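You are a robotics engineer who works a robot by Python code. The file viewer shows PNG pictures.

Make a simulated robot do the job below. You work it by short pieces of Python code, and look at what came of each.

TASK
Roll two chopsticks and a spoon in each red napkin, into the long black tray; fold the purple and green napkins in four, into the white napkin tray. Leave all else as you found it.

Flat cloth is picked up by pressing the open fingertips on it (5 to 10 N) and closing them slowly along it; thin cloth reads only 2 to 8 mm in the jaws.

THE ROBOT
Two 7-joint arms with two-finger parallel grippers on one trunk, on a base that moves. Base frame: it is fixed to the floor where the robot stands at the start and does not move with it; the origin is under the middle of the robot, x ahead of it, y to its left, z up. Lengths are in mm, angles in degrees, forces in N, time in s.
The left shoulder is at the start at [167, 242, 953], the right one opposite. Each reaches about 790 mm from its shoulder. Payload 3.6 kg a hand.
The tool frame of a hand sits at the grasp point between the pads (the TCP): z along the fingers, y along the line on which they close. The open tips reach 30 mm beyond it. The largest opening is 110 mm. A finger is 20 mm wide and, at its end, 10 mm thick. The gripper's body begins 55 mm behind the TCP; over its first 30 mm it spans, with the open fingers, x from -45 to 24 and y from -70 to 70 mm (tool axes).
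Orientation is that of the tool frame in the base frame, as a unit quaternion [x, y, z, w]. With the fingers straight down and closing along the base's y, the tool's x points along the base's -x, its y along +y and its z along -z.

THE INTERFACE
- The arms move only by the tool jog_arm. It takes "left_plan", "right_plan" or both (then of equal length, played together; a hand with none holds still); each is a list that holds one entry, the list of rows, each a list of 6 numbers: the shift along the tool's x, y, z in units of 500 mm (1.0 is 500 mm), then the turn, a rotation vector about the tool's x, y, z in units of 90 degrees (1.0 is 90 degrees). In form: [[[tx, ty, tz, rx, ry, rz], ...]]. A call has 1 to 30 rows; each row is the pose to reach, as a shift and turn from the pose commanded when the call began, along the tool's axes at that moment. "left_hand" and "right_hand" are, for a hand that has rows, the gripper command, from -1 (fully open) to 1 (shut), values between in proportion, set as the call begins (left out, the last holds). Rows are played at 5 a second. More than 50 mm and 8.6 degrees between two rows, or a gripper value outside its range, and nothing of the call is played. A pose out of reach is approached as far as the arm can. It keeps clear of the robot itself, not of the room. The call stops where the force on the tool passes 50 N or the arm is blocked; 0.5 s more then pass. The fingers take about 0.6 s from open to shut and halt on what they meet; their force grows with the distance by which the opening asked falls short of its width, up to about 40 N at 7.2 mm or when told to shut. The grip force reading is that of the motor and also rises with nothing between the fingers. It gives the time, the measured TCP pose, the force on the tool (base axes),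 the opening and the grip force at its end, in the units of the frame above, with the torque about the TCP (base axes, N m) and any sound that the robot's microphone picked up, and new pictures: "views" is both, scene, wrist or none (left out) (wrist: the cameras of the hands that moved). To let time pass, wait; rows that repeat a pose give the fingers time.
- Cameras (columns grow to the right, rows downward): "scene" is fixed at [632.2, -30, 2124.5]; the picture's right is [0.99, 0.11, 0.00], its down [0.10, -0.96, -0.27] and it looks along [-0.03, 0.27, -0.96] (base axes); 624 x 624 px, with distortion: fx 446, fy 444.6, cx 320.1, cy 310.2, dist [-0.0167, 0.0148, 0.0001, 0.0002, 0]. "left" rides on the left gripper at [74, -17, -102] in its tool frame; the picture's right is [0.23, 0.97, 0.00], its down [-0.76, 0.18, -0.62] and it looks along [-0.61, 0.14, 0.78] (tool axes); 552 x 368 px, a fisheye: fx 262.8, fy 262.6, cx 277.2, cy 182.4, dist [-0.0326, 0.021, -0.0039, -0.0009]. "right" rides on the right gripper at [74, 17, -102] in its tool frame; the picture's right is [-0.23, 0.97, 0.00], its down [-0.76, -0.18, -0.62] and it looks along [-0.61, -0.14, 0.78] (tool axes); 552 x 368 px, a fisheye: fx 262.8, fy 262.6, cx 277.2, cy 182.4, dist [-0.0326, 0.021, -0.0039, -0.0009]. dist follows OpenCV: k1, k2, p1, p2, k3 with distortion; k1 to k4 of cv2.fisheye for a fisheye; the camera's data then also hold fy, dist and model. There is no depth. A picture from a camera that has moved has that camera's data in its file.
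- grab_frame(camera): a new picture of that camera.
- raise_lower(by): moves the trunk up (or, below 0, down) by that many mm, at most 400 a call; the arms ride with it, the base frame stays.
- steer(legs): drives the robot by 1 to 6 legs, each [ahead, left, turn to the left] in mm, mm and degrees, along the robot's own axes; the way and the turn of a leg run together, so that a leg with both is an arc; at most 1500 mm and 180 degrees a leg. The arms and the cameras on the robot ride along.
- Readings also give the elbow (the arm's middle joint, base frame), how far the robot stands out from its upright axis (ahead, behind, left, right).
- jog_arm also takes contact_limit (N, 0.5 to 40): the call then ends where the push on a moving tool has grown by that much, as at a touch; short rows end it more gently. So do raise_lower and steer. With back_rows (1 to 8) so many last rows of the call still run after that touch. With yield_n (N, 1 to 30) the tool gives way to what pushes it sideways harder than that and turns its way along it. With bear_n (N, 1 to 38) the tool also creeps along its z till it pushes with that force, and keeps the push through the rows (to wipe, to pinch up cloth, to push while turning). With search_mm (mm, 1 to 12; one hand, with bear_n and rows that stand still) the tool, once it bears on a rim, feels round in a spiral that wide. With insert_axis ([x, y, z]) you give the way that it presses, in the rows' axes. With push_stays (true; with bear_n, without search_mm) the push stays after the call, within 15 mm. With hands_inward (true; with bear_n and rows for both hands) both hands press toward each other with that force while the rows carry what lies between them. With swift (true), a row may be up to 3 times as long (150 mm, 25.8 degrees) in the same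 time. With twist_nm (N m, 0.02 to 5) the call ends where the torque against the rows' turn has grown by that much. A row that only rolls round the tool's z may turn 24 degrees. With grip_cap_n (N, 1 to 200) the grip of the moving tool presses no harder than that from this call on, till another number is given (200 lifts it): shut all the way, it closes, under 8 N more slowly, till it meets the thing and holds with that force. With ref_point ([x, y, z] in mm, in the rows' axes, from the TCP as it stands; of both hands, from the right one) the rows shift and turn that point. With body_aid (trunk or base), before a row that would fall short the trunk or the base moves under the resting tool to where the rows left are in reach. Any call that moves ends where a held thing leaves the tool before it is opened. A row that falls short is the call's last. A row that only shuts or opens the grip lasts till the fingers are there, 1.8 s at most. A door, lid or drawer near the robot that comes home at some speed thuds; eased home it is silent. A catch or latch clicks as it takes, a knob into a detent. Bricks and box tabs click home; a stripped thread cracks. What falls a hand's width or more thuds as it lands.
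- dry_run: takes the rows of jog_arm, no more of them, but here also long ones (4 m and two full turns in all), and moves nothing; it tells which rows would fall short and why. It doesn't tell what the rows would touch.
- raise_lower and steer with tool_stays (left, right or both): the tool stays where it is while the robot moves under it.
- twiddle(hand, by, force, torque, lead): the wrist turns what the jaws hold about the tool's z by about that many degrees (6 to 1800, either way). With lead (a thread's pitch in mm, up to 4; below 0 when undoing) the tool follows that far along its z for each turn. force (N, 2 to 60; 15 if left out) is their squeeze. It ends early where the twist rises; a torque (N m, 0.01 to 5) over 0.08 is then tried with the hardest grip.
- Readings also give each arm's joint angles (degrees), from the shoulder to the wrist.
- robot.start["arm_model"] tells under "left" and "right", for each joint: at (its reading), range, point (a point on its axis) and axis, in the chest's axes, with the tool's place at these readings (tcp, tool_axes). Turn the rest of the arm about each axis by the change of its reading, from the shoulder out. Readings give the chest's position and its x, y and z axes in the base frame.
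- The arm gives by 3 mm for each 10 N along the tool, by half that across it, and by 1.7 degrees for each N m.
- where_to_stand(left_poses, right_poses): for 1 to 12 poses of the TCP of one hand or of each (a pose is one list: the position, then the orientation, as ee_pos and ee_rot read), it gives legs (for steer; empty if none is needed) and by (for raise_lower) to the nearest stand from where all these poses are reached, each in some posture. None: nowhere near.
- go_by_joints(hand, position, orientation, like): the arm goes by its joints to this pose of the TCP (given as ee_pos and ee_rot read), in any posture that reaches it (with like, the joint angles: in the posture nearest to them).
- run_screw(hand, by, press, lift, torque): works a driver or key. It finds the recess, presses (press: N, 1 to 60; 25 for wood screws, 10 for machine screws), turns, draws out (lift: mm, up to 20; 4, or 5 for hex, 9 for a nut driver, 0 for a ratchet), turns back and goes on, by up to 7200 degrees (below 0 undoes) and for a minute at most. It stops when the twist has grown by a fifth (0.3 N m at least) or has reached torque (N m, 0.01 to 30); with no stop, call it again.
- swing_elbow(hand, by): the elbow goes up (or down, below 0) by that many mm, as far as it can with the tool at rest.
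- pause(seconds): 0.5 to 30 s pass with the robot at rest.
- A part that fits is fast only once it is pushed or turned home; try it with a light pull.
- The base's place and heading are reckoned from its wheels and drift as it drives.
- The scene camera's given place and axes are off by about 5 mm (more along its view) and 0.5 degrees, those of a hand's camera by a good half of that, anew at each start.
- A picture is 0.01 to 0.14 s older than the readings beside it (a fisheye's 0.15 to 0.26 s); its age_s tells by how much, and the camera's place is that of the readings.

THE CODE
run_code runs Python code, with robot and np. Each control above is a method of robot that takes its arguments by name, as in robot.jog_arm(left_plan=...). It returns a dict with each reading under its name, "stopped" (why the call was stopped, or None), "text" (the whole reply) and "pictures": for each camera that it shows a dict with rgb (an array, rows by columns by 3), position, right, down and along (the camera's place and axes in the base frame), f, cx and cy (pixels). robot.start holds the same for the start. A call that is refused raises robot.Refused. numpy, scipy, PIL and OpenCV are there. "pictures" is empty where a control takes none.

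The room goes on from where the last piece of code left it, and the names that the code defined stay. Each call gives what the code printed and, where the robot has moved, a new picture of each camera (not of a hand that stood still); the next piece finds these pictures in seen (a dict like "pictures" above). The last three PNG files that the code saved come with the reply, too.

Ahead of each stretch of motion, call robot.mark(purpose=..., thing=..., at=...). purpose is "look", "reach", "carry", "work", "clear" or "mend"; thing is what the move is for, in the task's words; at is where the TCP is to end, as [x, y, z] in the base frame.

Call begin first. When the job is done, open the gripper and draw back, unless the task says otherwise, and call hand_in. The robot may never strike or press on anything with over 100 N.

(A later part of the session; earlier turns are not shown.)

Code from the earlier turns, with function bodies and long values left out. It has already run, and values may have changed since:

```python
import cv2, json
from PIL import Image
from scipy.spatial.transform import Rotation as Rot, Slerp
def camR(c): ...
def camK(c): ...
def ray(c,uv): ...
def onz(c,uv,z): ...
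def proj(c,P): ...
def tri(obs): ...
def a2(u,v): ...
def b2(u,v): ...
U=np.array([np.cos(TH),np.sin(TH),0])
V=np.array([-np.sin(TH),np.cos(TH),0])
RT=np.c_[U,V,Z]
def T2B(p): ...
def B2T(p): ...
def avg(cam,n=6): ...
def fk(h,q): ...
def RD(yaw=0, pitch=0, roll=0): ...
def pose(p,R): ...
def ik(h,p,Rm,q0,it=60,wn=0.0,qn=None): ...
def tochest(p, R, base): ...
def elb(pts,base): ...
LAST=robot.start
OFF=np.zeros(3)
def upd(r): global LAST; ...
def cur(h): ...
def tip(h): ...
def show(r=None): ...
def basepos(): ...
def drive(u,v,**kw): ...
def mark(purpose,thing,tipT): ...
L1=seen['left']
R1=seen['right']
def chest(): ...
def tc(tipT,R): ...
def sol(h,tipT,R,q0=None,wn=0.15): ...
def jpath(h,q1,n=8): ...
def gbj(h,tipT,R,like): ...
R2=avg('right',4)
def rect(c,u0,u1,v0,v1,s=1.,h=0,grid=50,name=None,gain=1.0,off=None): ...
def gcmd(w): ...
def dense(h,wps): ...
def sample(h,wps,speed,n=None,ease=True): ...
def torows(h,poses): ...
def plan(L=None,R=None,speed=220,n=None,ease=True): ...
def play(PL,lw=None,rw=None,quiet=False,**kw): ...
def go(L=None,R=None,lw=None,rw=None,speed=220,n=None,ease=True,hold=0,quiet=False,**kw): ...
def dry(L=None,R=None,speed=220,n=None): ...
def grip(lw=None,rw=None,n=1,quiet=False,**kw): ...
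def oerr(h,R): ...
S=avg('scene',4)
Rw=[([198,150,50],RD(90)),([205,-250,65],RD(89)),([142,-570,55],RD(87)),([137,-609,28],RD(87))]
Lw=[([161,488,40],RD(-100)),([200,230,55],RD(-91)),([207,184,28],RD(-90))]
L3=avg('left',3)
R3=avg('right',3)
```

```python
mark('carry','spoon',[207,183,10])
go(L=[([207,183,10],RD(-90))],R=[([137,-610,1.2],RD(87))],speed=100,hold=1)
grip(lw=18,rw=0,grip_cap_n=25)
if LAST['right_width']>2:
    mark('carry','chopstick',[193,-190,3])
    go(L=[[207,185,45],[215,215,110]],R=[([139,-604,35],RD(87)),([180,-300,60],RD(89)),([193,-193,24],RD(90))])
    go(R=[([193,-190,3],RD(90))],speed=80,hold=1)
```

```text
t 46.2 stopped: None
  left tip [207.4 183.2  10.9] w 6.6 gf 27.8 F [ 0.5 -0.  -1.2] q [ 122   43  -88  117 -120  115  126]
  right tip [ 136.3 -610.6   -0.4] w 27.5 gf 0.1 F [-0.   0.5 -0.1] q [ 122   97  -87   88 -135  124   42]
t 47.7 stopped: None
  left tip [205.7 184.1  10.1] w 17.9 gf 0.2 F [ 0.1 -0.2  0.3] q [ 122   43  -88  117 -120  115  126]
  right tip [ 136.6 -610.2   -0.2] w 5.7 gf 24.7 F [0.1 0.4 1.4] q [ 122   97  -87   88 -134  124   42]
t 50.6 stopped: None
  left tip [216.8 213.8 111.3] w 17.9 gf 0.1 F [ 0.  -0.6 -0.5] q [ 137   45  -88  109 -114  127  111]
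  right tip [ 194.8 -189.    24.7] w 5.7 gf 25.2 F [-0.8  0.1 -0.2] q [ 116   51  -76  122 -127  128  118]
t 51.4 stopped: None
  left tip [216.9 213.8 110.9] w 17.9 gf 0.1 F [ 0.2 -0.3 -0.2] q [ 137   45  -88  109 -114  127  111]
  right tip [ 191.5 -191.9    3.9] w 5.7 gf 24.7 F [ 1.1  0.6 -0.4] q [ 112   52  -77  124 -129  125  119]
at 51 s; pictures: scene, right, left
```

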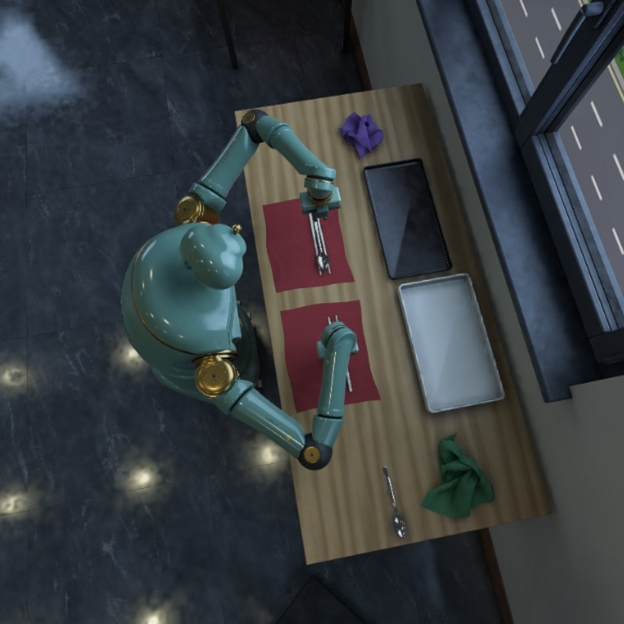

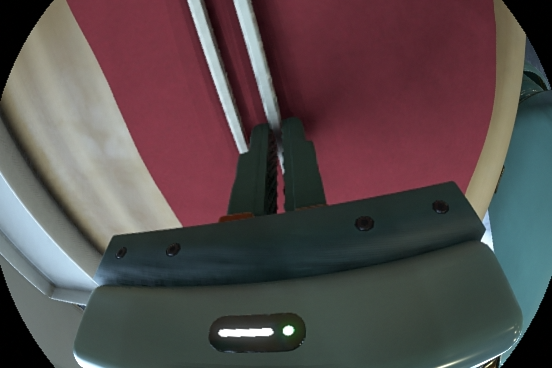

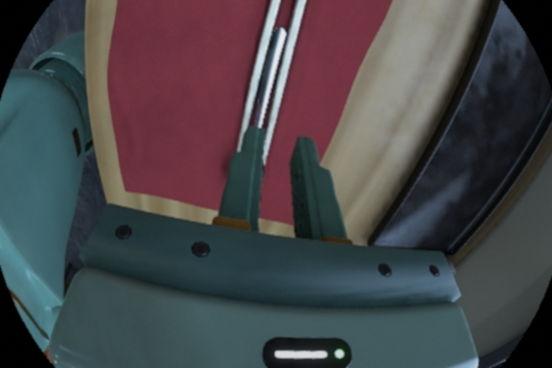

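```python
print(B2T(tri([(R2,(140,42)),(R3,(90,132))])[0]),B2T(tri([(R2,(198,150)),(R3,(174,224))])[0]))
mark('clear','chopstick',[192,-192,20])
go(R=[[192,-193,20]],rw=13,speed=150,ease=False,quiet=True)
mark('reach','spoon',[266,-630,2])
Rw=[([196,-230,50],RD(90)),([258,-590,60],RD(93)),([266,-630,35],RD(93))]
dry(R=Rw)
go(R=Rw,rw=32)
R3=avg('right',3)
rect(R3,200,340,-740,-500,4,h=12,grid=20,name='b.png',gain=1.2)
```

```text
[ 267.7 -657.8   15.3] [ 266.3 -537.2   -4.5]
12 every row is in reach
t 55.2 stopped: None
  left tip [216.9 213.8 111. ] w 17.9 gf 0.1 F [0.6 1.2 0.3] q [ 137   45  -88  109 -114  127  111]
  right tip [ 266.6 -627.5   35. ] w 31.6 gf 0.0 F [0.1 0.5 0.7] q [ 126   67  -90   46 -138  126   22]
at 55 s; pictures: scene, right, b.png
```

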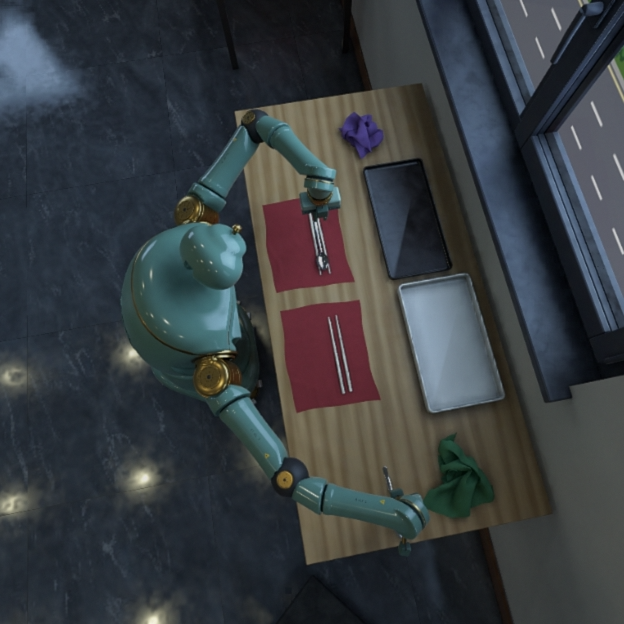

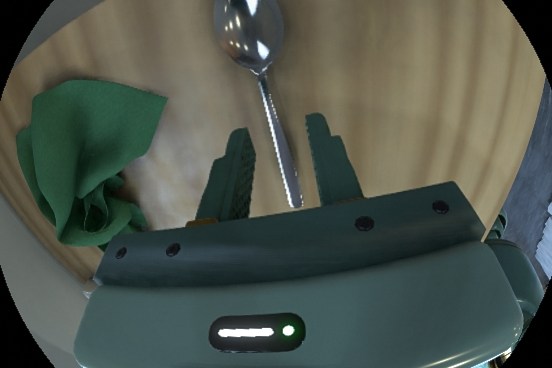

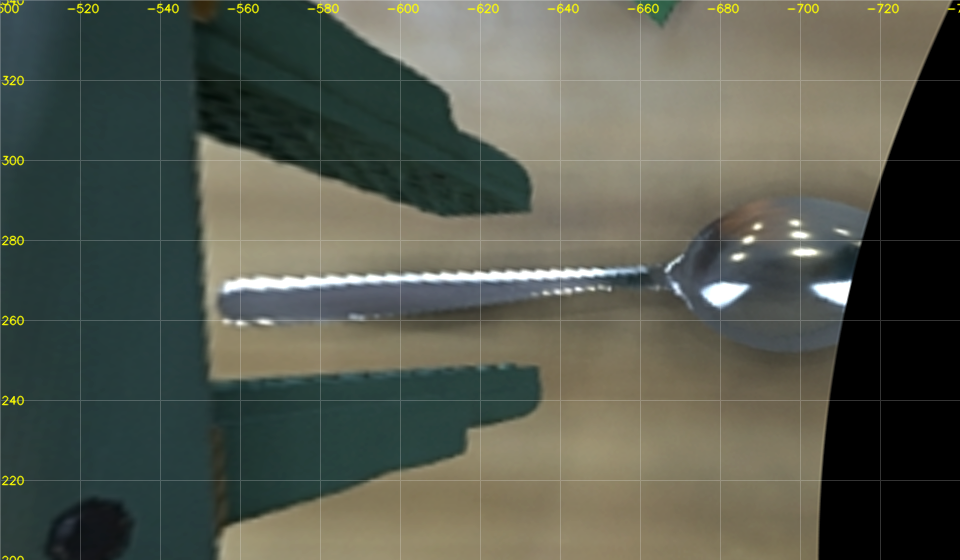

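```python
go(R=[([268.5,-632,2],RD(93))],speed=100,hold=1)
grip(rw=0,grip_cap_n=25)
if LAST['right_width']>2:
    mark('carry','spoon',[203,-200,10])
    go(R=[([266,-626,40],RD(93)),([212,-260,60],RD(90.5)),([203,-202,28],RD(90))])
R3=avg('right',3);S=avg('scene',4)
rect(R3,120,300,-340,-80,4,h=6,grid=20,name='b.png',gain=1.2)
rect(S,0,340,-400,400,1.8,h=3,name='c.png',gain=1.3)
```

```text
t 56.2 stopped: None
  left tip [216.9 213.6 110.9] w 17.9 gf 0.0 F [-0.2 -0.4  0.1] q [ 137   45  -88  109 -114  127  111]
  right tip [ 270.7 -633.2    0.6] w 31.6 gf 0.1 F [0.2 0.5 0. ] q [ 120   67  -88   45 -134  120   25]
t 57.6 stopped: None
  left tip [216.8 213.8 111. ] w 17.9 gf 0.0 F [-0.2  0.3  0.1] q [ 137   45  -88  109 -114  127  111]
  right tip [ 271.  -632.9    0.8] w 6.0 gf 27.4 F [-0.4  0.1  2.4] q [ 120   67  -88   45 -134  120   25]
t 60.5 stopped: None
  left tip [217.  213.7 110.9] w 17.9 gf 0.0 F [-0.7 -0.3 -0.6] q [ 137   45  -88  109 -114  126  111]
  right tip [ 202.6 -204.5   27.3] w 6.0 gf 27.2 F [ 0.   1.1 -0.1] q [ 116   53  -77  120 -128  128  114]
at 60 s; pictures: scene, right, b.png, c.png
```

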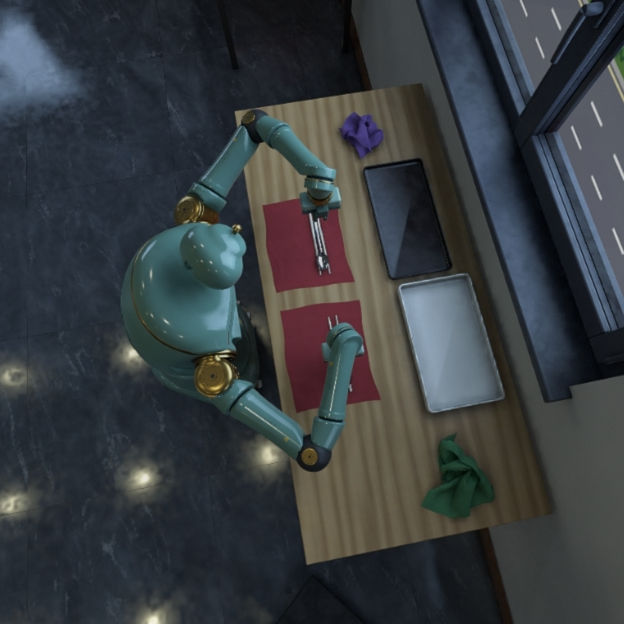

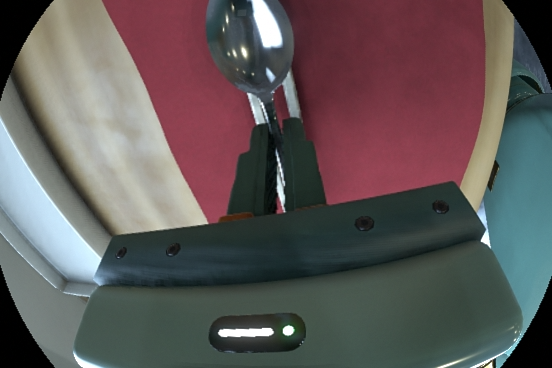

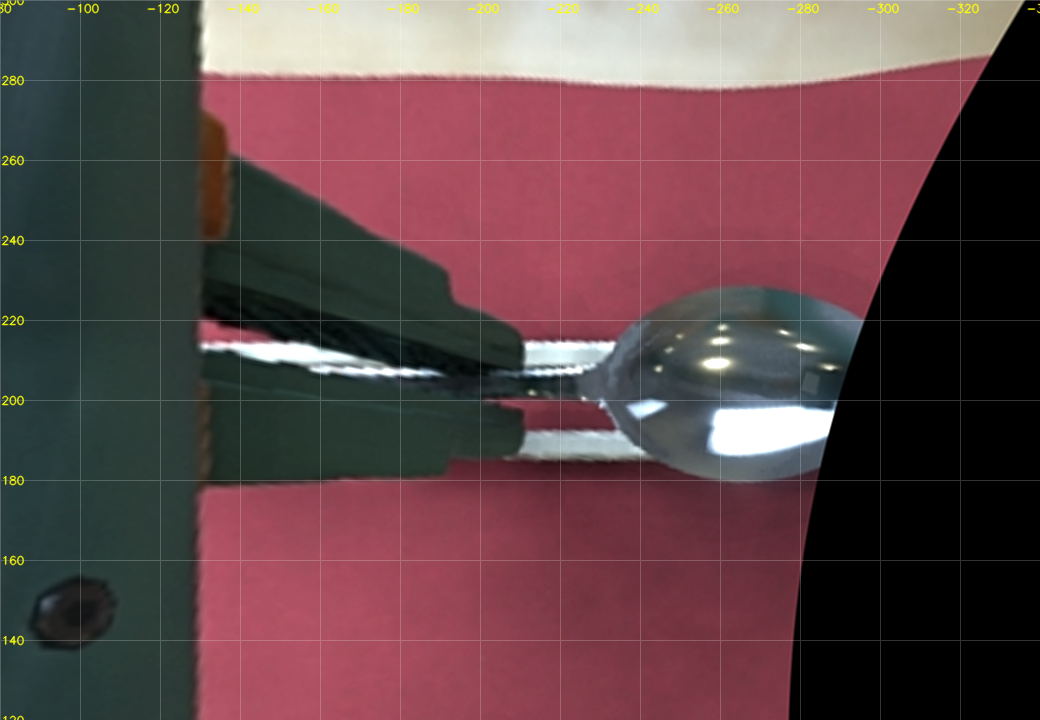

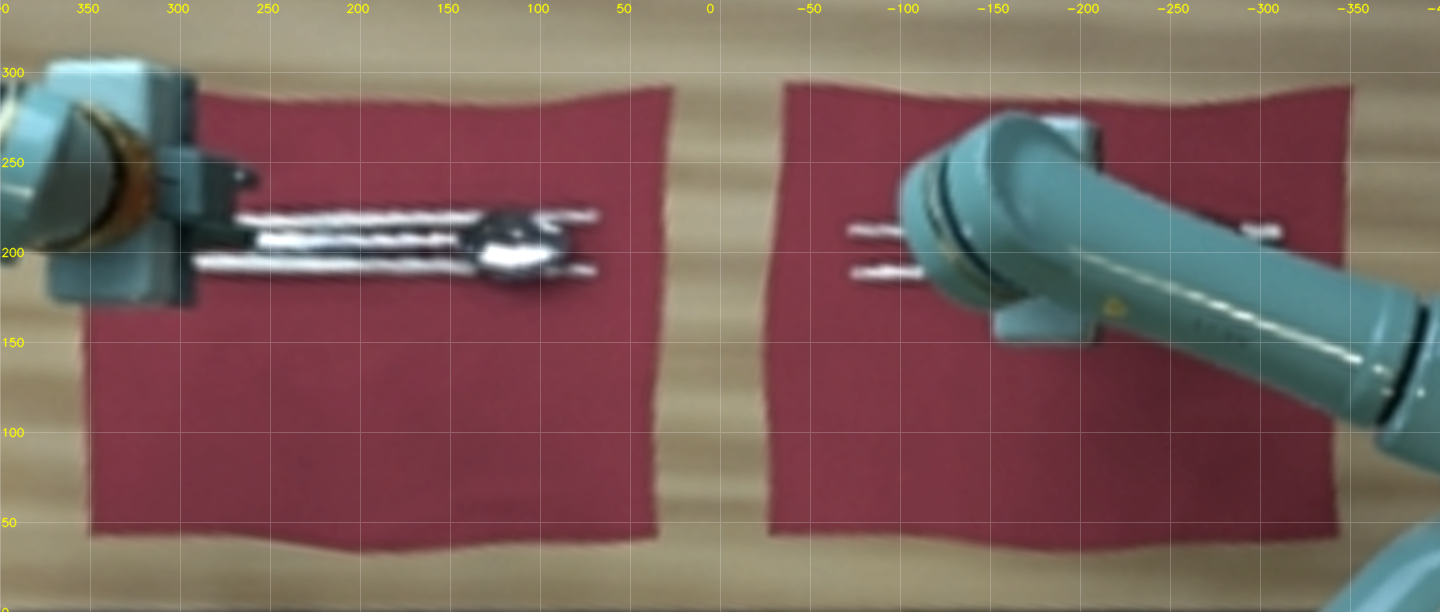

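```python
go(R=[([201,-203,10],RD(90))],speed=80,hold=1)
mark('clear','spoon',[201,-203,35])
go(R=[[201,-203,30]],rw=18,speed=120,ease=False,quiet=True)
mark('reach','red napkin',[273,-338,25])
Lw=[([262,20,75],RD(-90)),([274,-46,25],RD(-90))]
Rw=[([215,-225,50],RD(90)),([262,-320,48],RD(90)),([272,-338,25],RD(90))]
dry(Lw,Rw)
go(Lw,Rw,lw=30,rw=30)
L3=avg('left',3);R3=avg('right',3)
rect(L3,160,340,-140,40,4,h=0,grid=20,name='a.png',gain=1.3)
rect(R3,160,340,-420,-240,4,h=0,grid=20,name='b.png',gain=1.2)
```

```text
t 61.5 stopped: None
  left tip [217.  213.8 110.9] w 17.9 gf 0.0 F [-0.8  0.4  0.4] q [ 137   45  -88  109 -114  126  111]
  right tip [ 200.6 -199.5   10.4] w 6.0 gf 26.7 F [-0.4 -0.3 -0.7] q [ 113   52  -77  121 -129  126  116]
8 every row is in reach
t 64.4 stopped: None
  left tip [274.9 -45.3  26.3] w 29.9 gf 0.1 F [ 0.1  1.  -0.2] q [ 124   -2  -89   71 -119  115  125]
  right tip [ 274.2 -338.8   24.3] w 30.0 gf 0.1 F [0.  0.1 0.2] q [ 119   63  -83   99 -130  125   84]
at 64 s; pictures: scene, right, left, a.png, b.png
```

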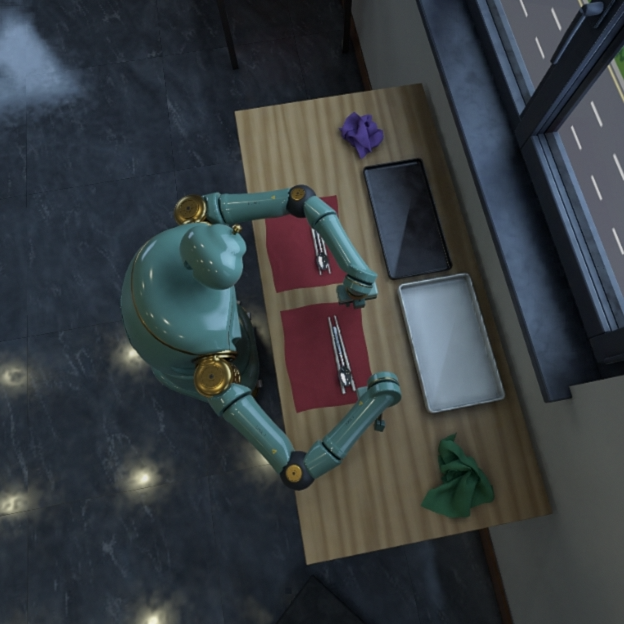

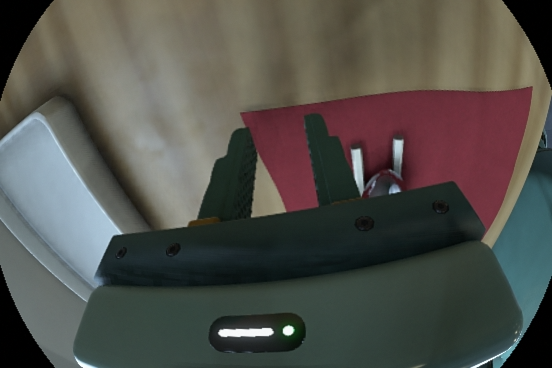

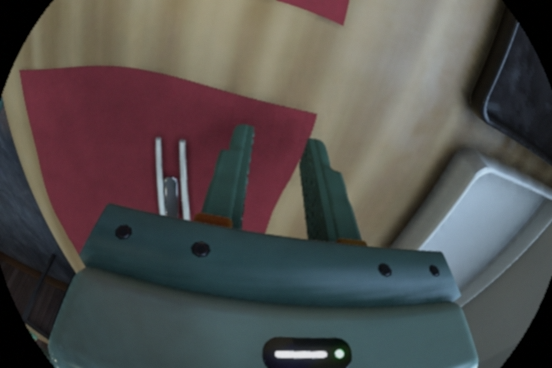

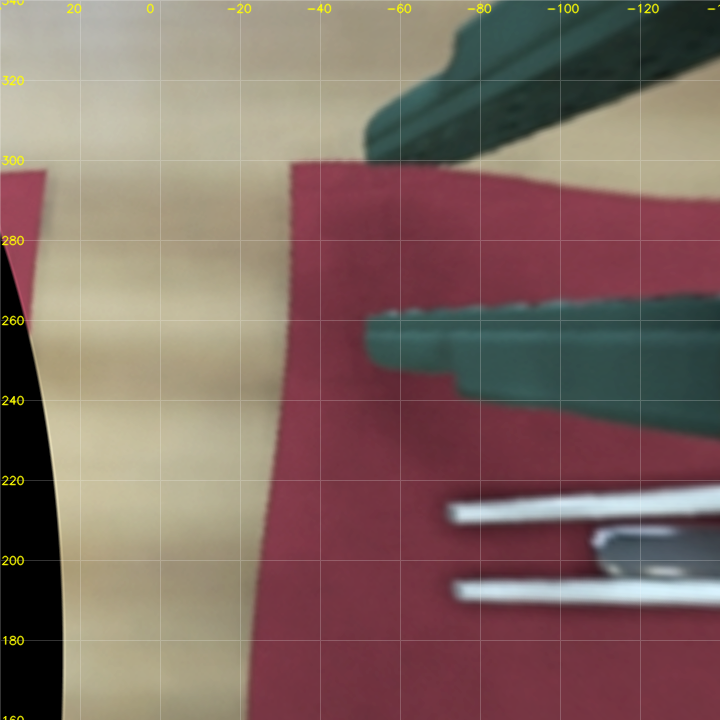

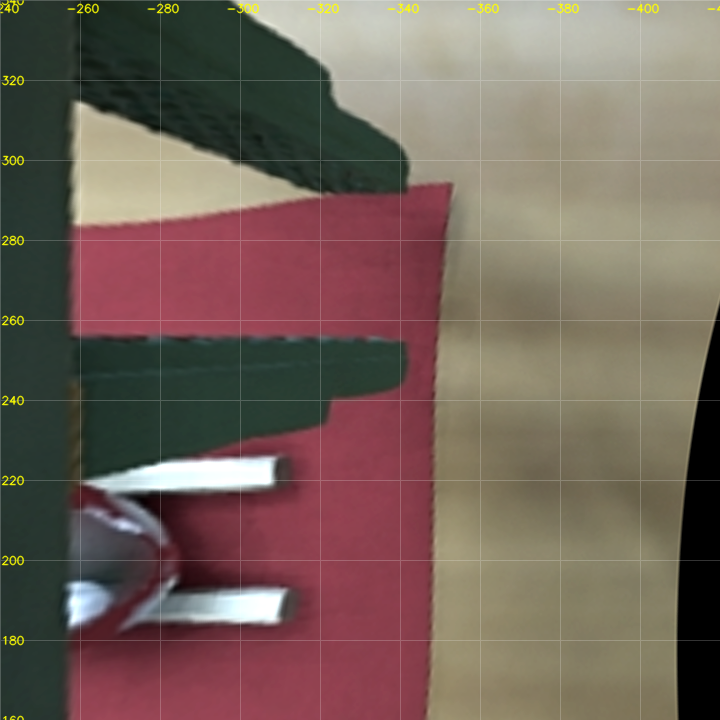

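```python
CAMT={'left':np.array([74,-17,-102.]),'right':np.array([74,17,-102.])}
def toolcam(h):
    c=dict(robot.start['pictures'][h]);R=Rot.from_quat(robot.start[h+'_ee_rot']).inv()
    c['position']=R.apply(c['position']-np.array(robot.start[h+'_ee_pos']))
    for k in('right','down','along'): c[k]=R.apply(c[k])
    return c
tiles=[]
for h,pics in(('left',[(L1,109.7),(L3,29.9)]),('right',[(R1,110),(R3,30)])):
    c=toolcam(h);print(c['position']);row=[]
    for pic,w in pics:
        for sg in(-1,1):
            pts=proj(c,[[10,sg*w/2,30],[-10,sg*w/2,30],[10,sg*(w/2+10),30],[10,sg*w/2,0]])
            x0,y0=np.round(pts[0]).astype(int)-[20,12]
            t=cv2.resize(np.clip(pic['rgb'][y0:y0+44,x0:x0+40]*1.6,0,255).astype(np.uint8),None,fx=8,fy=8,interpolation=cv2.INTER_CUBIC)
            for p in pts: cv2.circle(t,(int((p[0]-x0+.5)*8),int((p[1]-y0+.5)*8)),3,(255,255,0),-1)
            row.append(t);print(h,w,sg,pts[0])
    tiles.append(np.hstack(row))
Image.fromarray(np.vstack(tiles)).save('a.png')
```

```text
[  73.3  -17.7 -103.4]
left 109.7 -1 [188.2 107.9]
left 109.7 1 [369.5 145.9]
left 29.9 -1 [256.9 119.8]
left 29.9 1 [308.4 130.7]
[  74.4   16.1 -103.2]
right 110 -1 [187.8 148.2]
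right 110 1 [369.6 110.7]
right 30 -1 [249.5 133.2]
right 30 1 [301.1 122.5]
at 64 s; pictures: a.png
```

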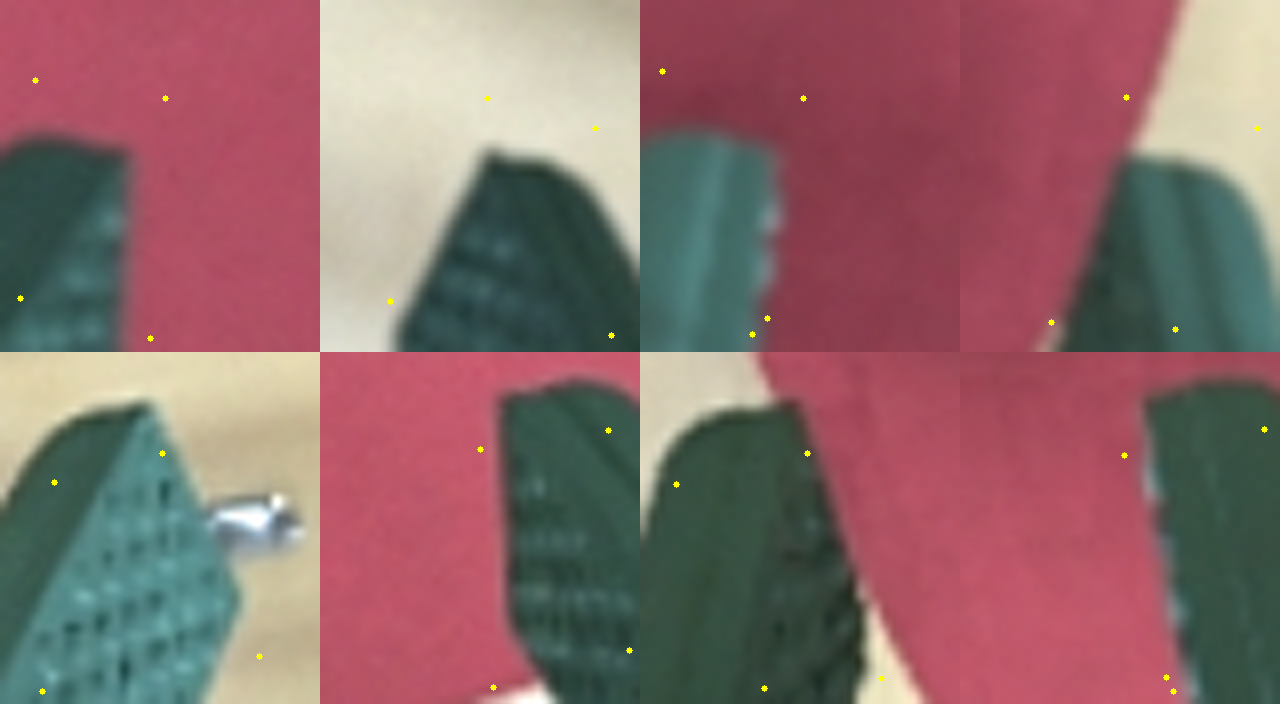

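```python
PXO={'left':(-2,6.7),'right':(0.5,-6.5)}
def fix(c,h):
    c=dict(c);a,b=PXO[h];c['position']=np.array(c['position'])-(a*np.array(c['right'])+b*np.array(c['down']))/262.8*147;c['off']=OFF.copy();return c
def wr(h,n=3): return fix(avg(h,n),h)
mark('reach','red napkin',[275,-41,0])
go(L=[([275.5,-42,2.5],RD(-90))],R=[([273.5,-337,2.5],RD(90))],speed=80,hold=1)
r=grip(lw=30,rw=30,n=3,bear_n=6)
r=grip(lw=0,rw=0,n=5,bear_n=6,grip_cap_n=7.5)
print(r['text'][:200])
```

```text
t 65.5 stopped: None
  left tip [275.6 -42.1   1.4] w 29.9 gf 0.1 F [0.2 0.5 0.3] q [ 121   -1  -90   73 -121  112  127]
  right tip [ 274.9 -335.1    1.3] w 30.0 gf 0.0 F [-0.9  0.5  2.4] q [ 116   63  -83  100 -130  122   87]
t 66.3 stopped: None
  left tip [275.8 -42.    0.9] w 29.8 gf 0.1 F [0.3 0.1 5.9] q [ 121   -1  -90   73 -121  112  127]
  right tip [ 274.7 -335.     1.2] w 30.0 gf 0.0 F [-0.4 -1.7  6. ] q [ 116   63  -83  100 -130  121   87]
t 69.4 stopped: None
  left tip [275.7 -42.3   0.9] w 7.1 gf 18.2 F [-0.6 -0.5  8.1] q [ 121   -1  -90   73 -121  112  127]
  right tip [ 274.3 -335.3    0.6] w 2.0 gf 20.7 F [-0.7  2.1  7. ] q [ 116   63  -83  101 -130  121   87]
clock: 69.4
left_ee_pos: [693.2, 387.9, 810.9]
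left_ee_rot: [0.595, 0.804, -0.002, 0.003]
left_ft_force: [-0.4, -0.6, 8.1]
left_mean force: [0.04, -1.98, 5.75]
left_ft_torque: [0.05, 0.05, 0.01]
left_
at 69 s; pictures: scene, right, left
```

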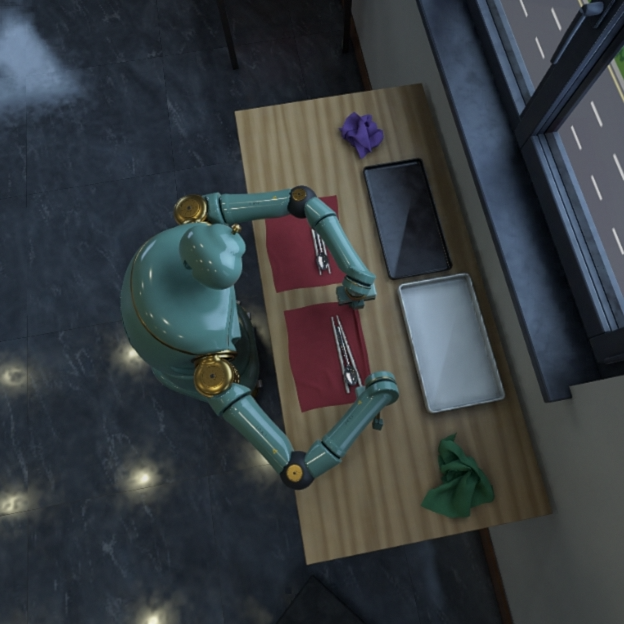

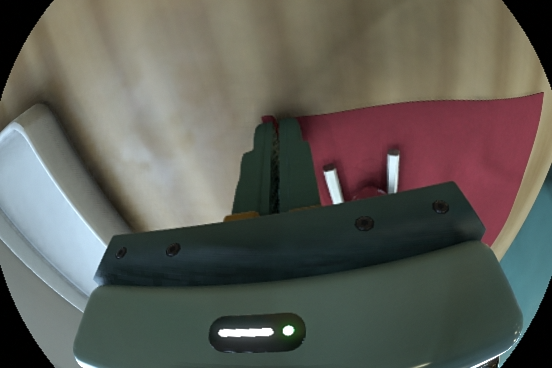

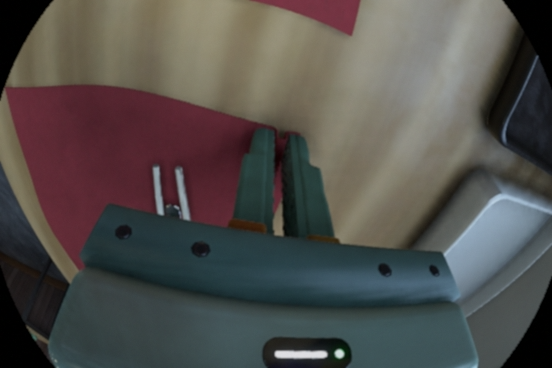

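```python
def crop(c,x0,y0,x1,y1,k=4,gain=1.4):
    return cv2.resize(np.clip(c['rgb'][y0:y1,x0:x1]*gain,0,255).astype(np.uint8),None,fx=k,fy=k,interpolation=cv2.INTER_CUBIC)
def both(name='a.png',box=(130,60,430,240),k=3,gain=1.5):
    global L3,R3
    L3=wr('left');R3=wr('right')
    Image.fromarray(np.vstack([crop(L3,*box,k=k,gain=gain),crop(R3,*box,k=k,gain=gain)])).save(name)
def top(u0,u1,v0,v1,s=2.5,h=3,name='c.png',grid=50,gain=1.5):
    global S
    S=avg('scene',6);rect(S,u0,u1,v0,v1,s,h=h,name=name,gain=gain,grid=grid)
both(k=4);top(0,360,-420,40)
```

```text
at 70 s; pictures: a.png, c.png
```

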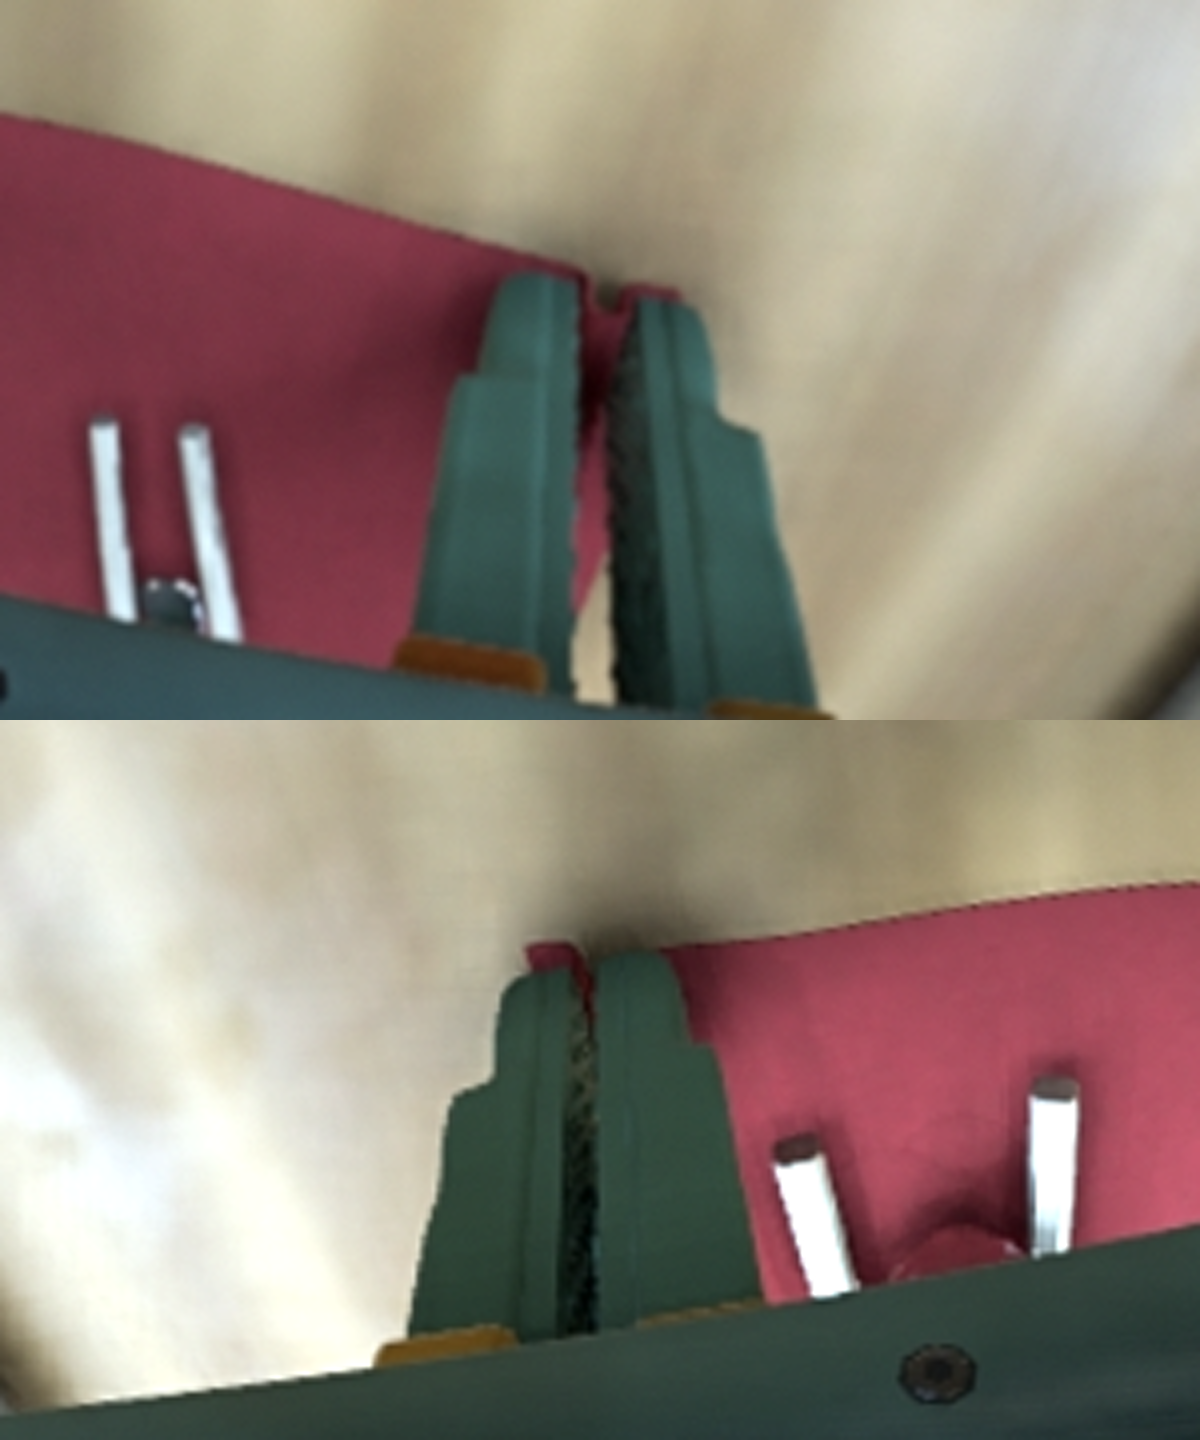

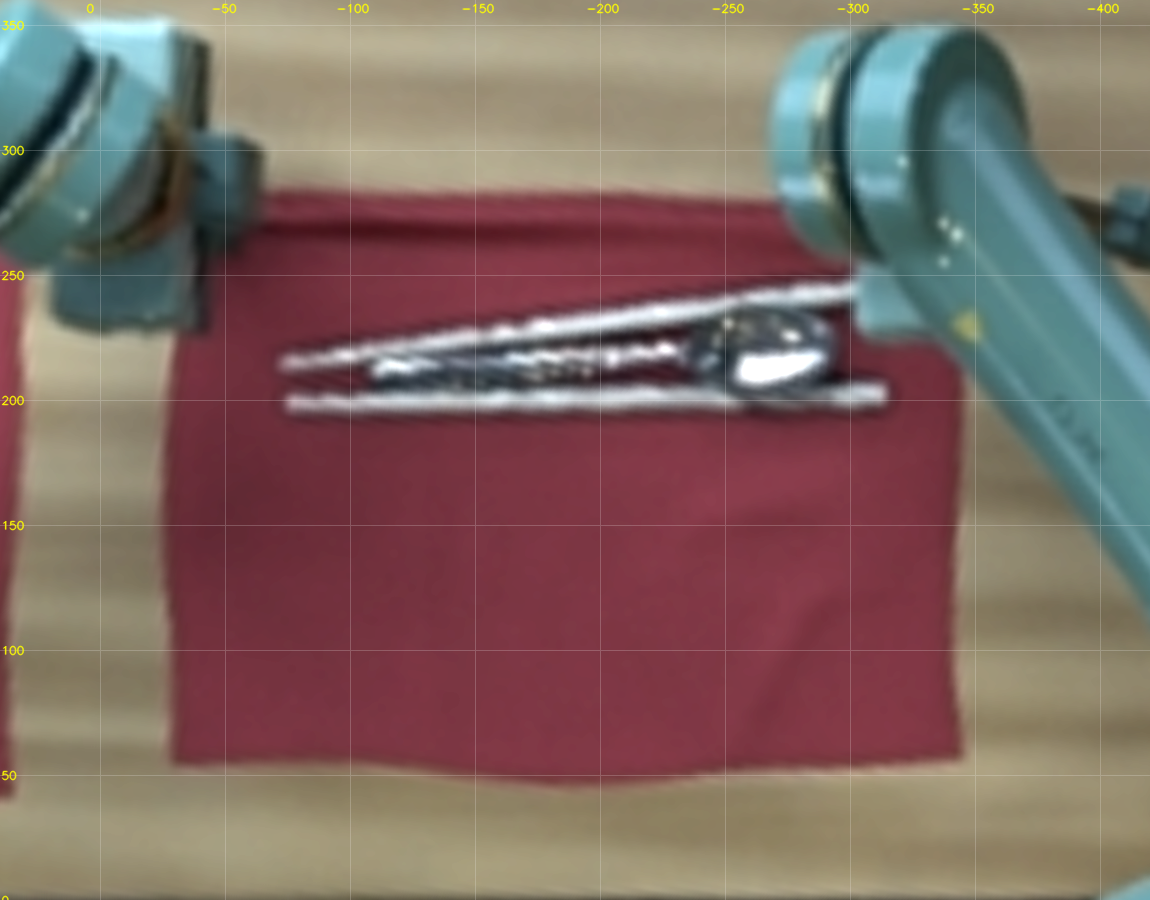

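```python
def TW(a,R): return Rot.from_rotvec(V*np.radians(-a))*R     # a>0: fingers point away from the robot
def TU(a,R): return Rot.from_rotvec(U*np.radians(a))*R      # a>0: fingers point to +v
RL=RD(-90);RR_=RD(90)
mark('work','red napkin',[200,-336,18])
Lw=[([270,-41.5,16],TW(2,RL)),([254,-41,34],TW(10,RL)),([230,-41,42],TW(20,RL))]
Rw=[([270,-336,16],TW(2,RR_)),([256,-337,33],TW(10,RR_)),([233,-337,40],TW(20,RR_))]
dry(Lw,Rw)
go(Lw,Rw,lw=0,rw=0,speed=90,grip_cap_n=35)
both(k=3,box=(100,20,500,240));top(0,360,-420,40)
```

```text
4 every row is in reach
t 71.1 stopped: None
  left tip [230.7 -40.4  40.3] w 5.1 gf 36.2 F [ 0.2 -3.1 -0.3] q [ 128    3  -89  101 -133  112  149]
  right tip [ 233.  -336.1   37.2] w 2.0 gf 40.3 F [ 0.   3.5 -0.5] q [ 113   79  -74  126 -130  108  102]
at 72 s; pictures: scene, right, left, a.png, c.png
```

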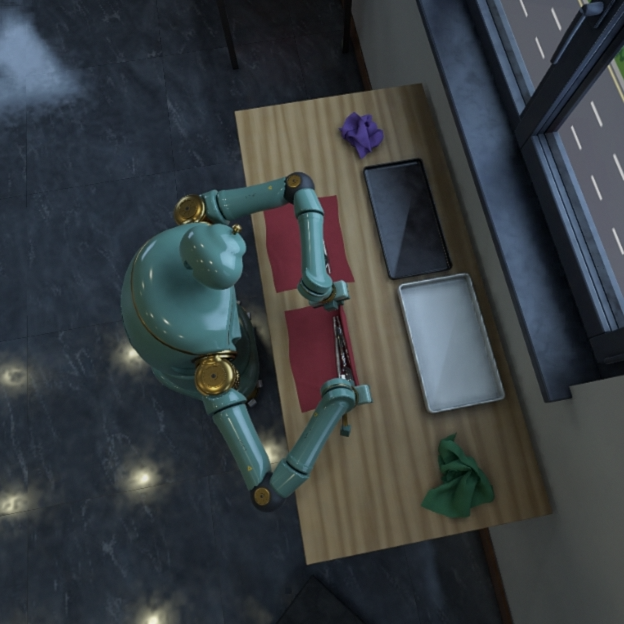

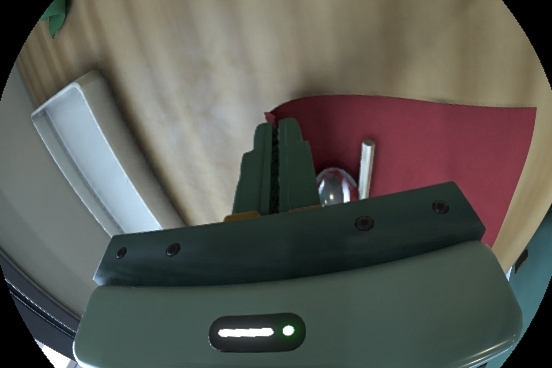

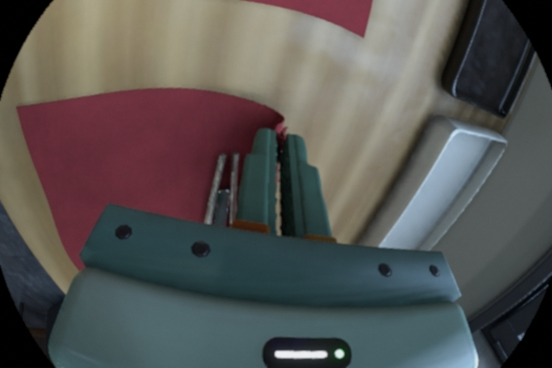

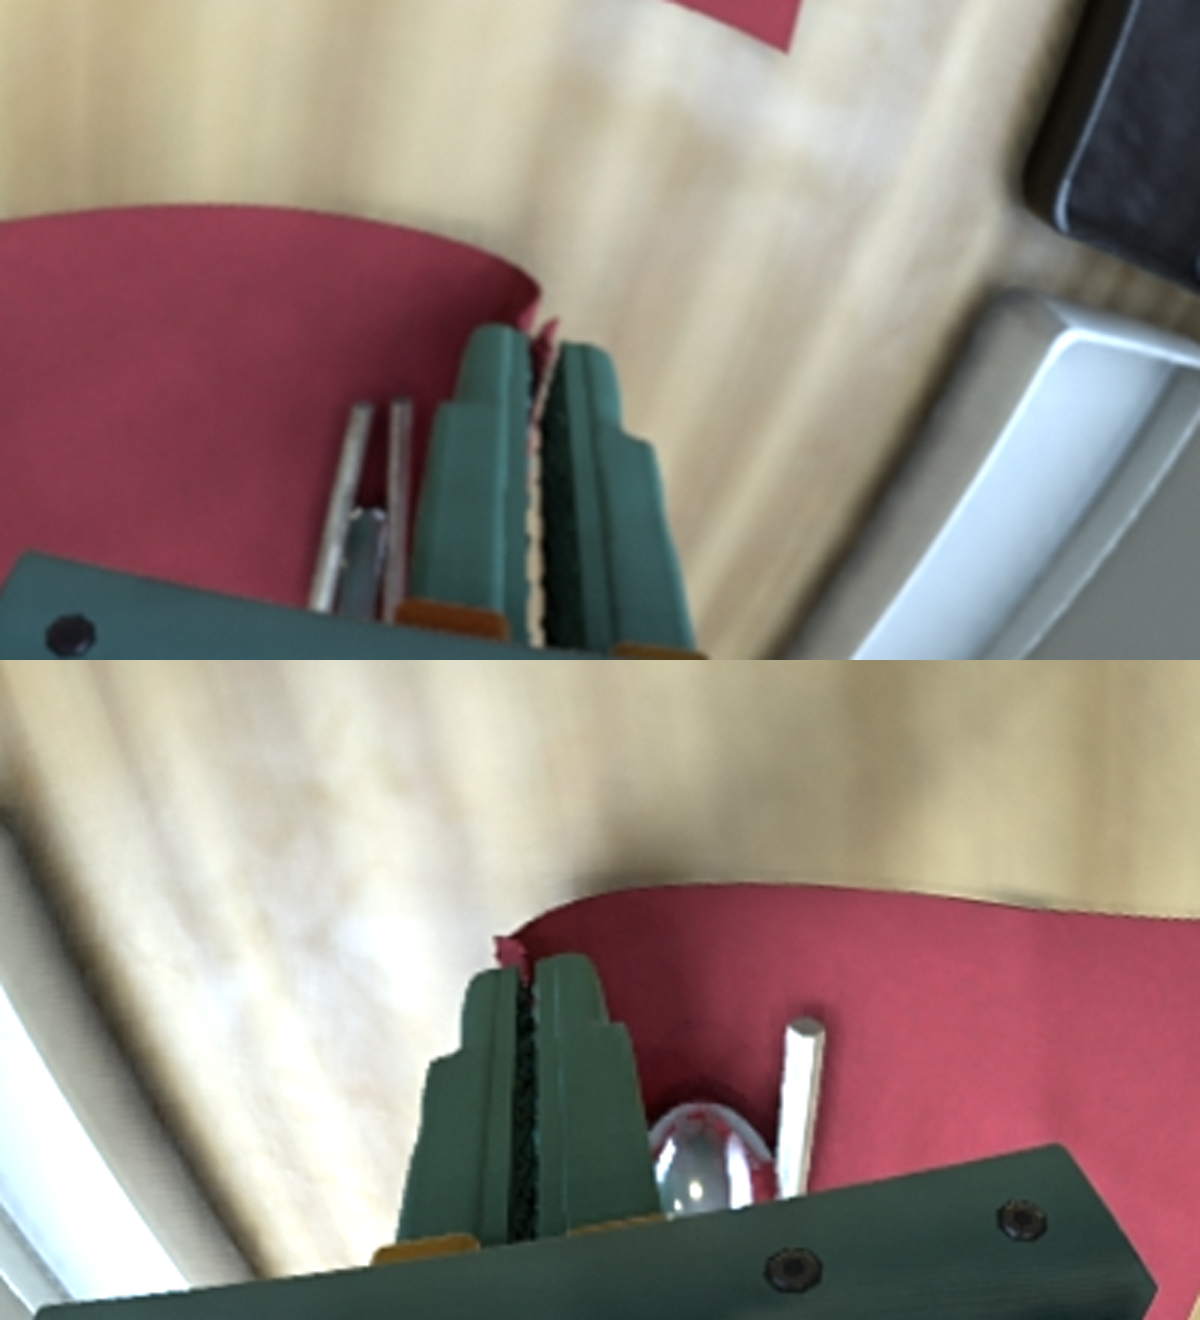

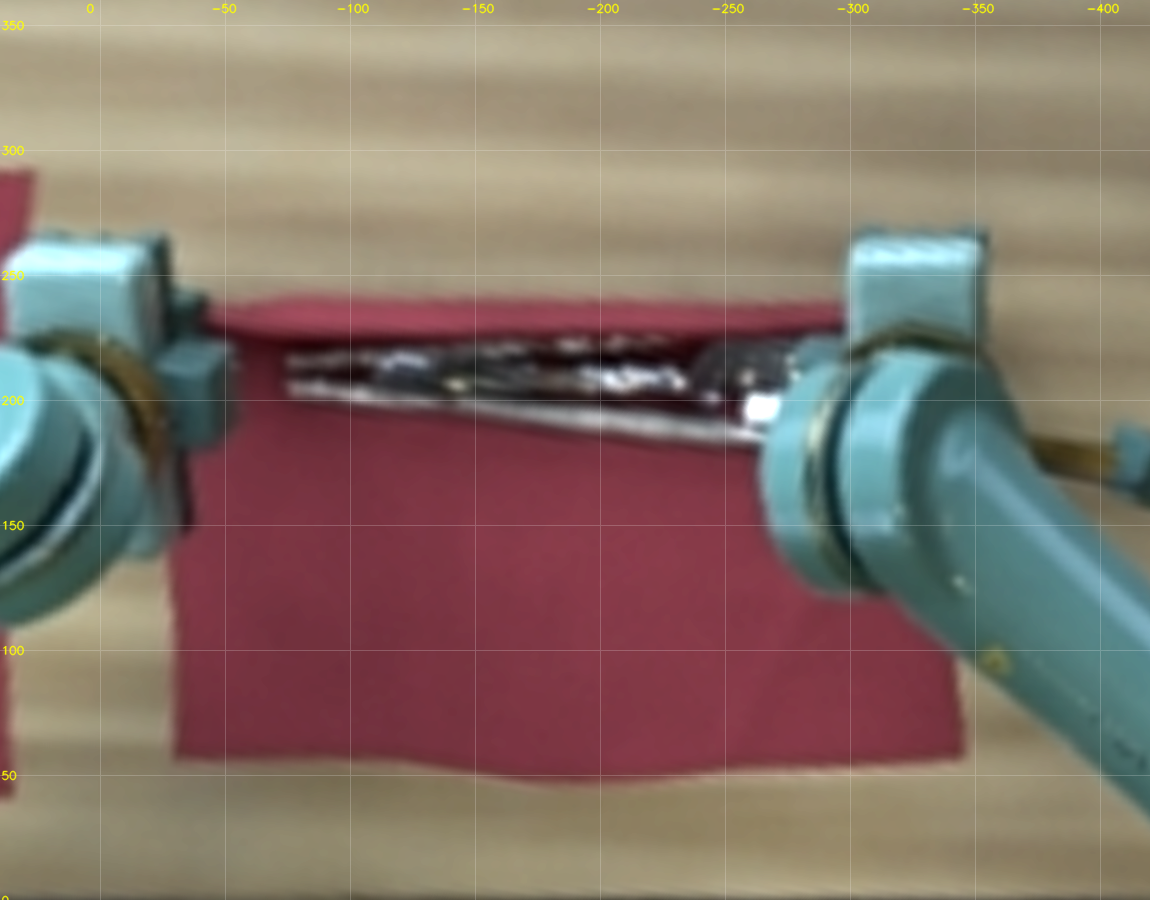

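```python
Lw=[([208,-41,36],TW(24,RL)),([190,-41,20],TW(28,RL))]
Rw=[([210,-335.5,37],TW(24,RR_)),([190,-335.5,22],TW(28,RR_))]
dry(Lw,Rw)
go(Lw,Rw,speed=70,hold=1)
both(k=3,box=(100,20,500,240));top(0,360,-420,40)
```

```text
3 every row is in reach
t 73.3 stopped: None
  left tip [188.7 -39.2  20.9] w 2.2 gf 39.8 F [ 0.5 -2.9 -0.3] q [ 128    1  -92  114 -142  114  164]
  right tip [ 188.9 -334.7   22.9] w 2.0 gf 39.9 F [ 0.5  2.8 -0.1] q [ 109   92  -73  142 -132   94  114]
at 73 s; pictures: scene, right, left, a.png, c.png
```

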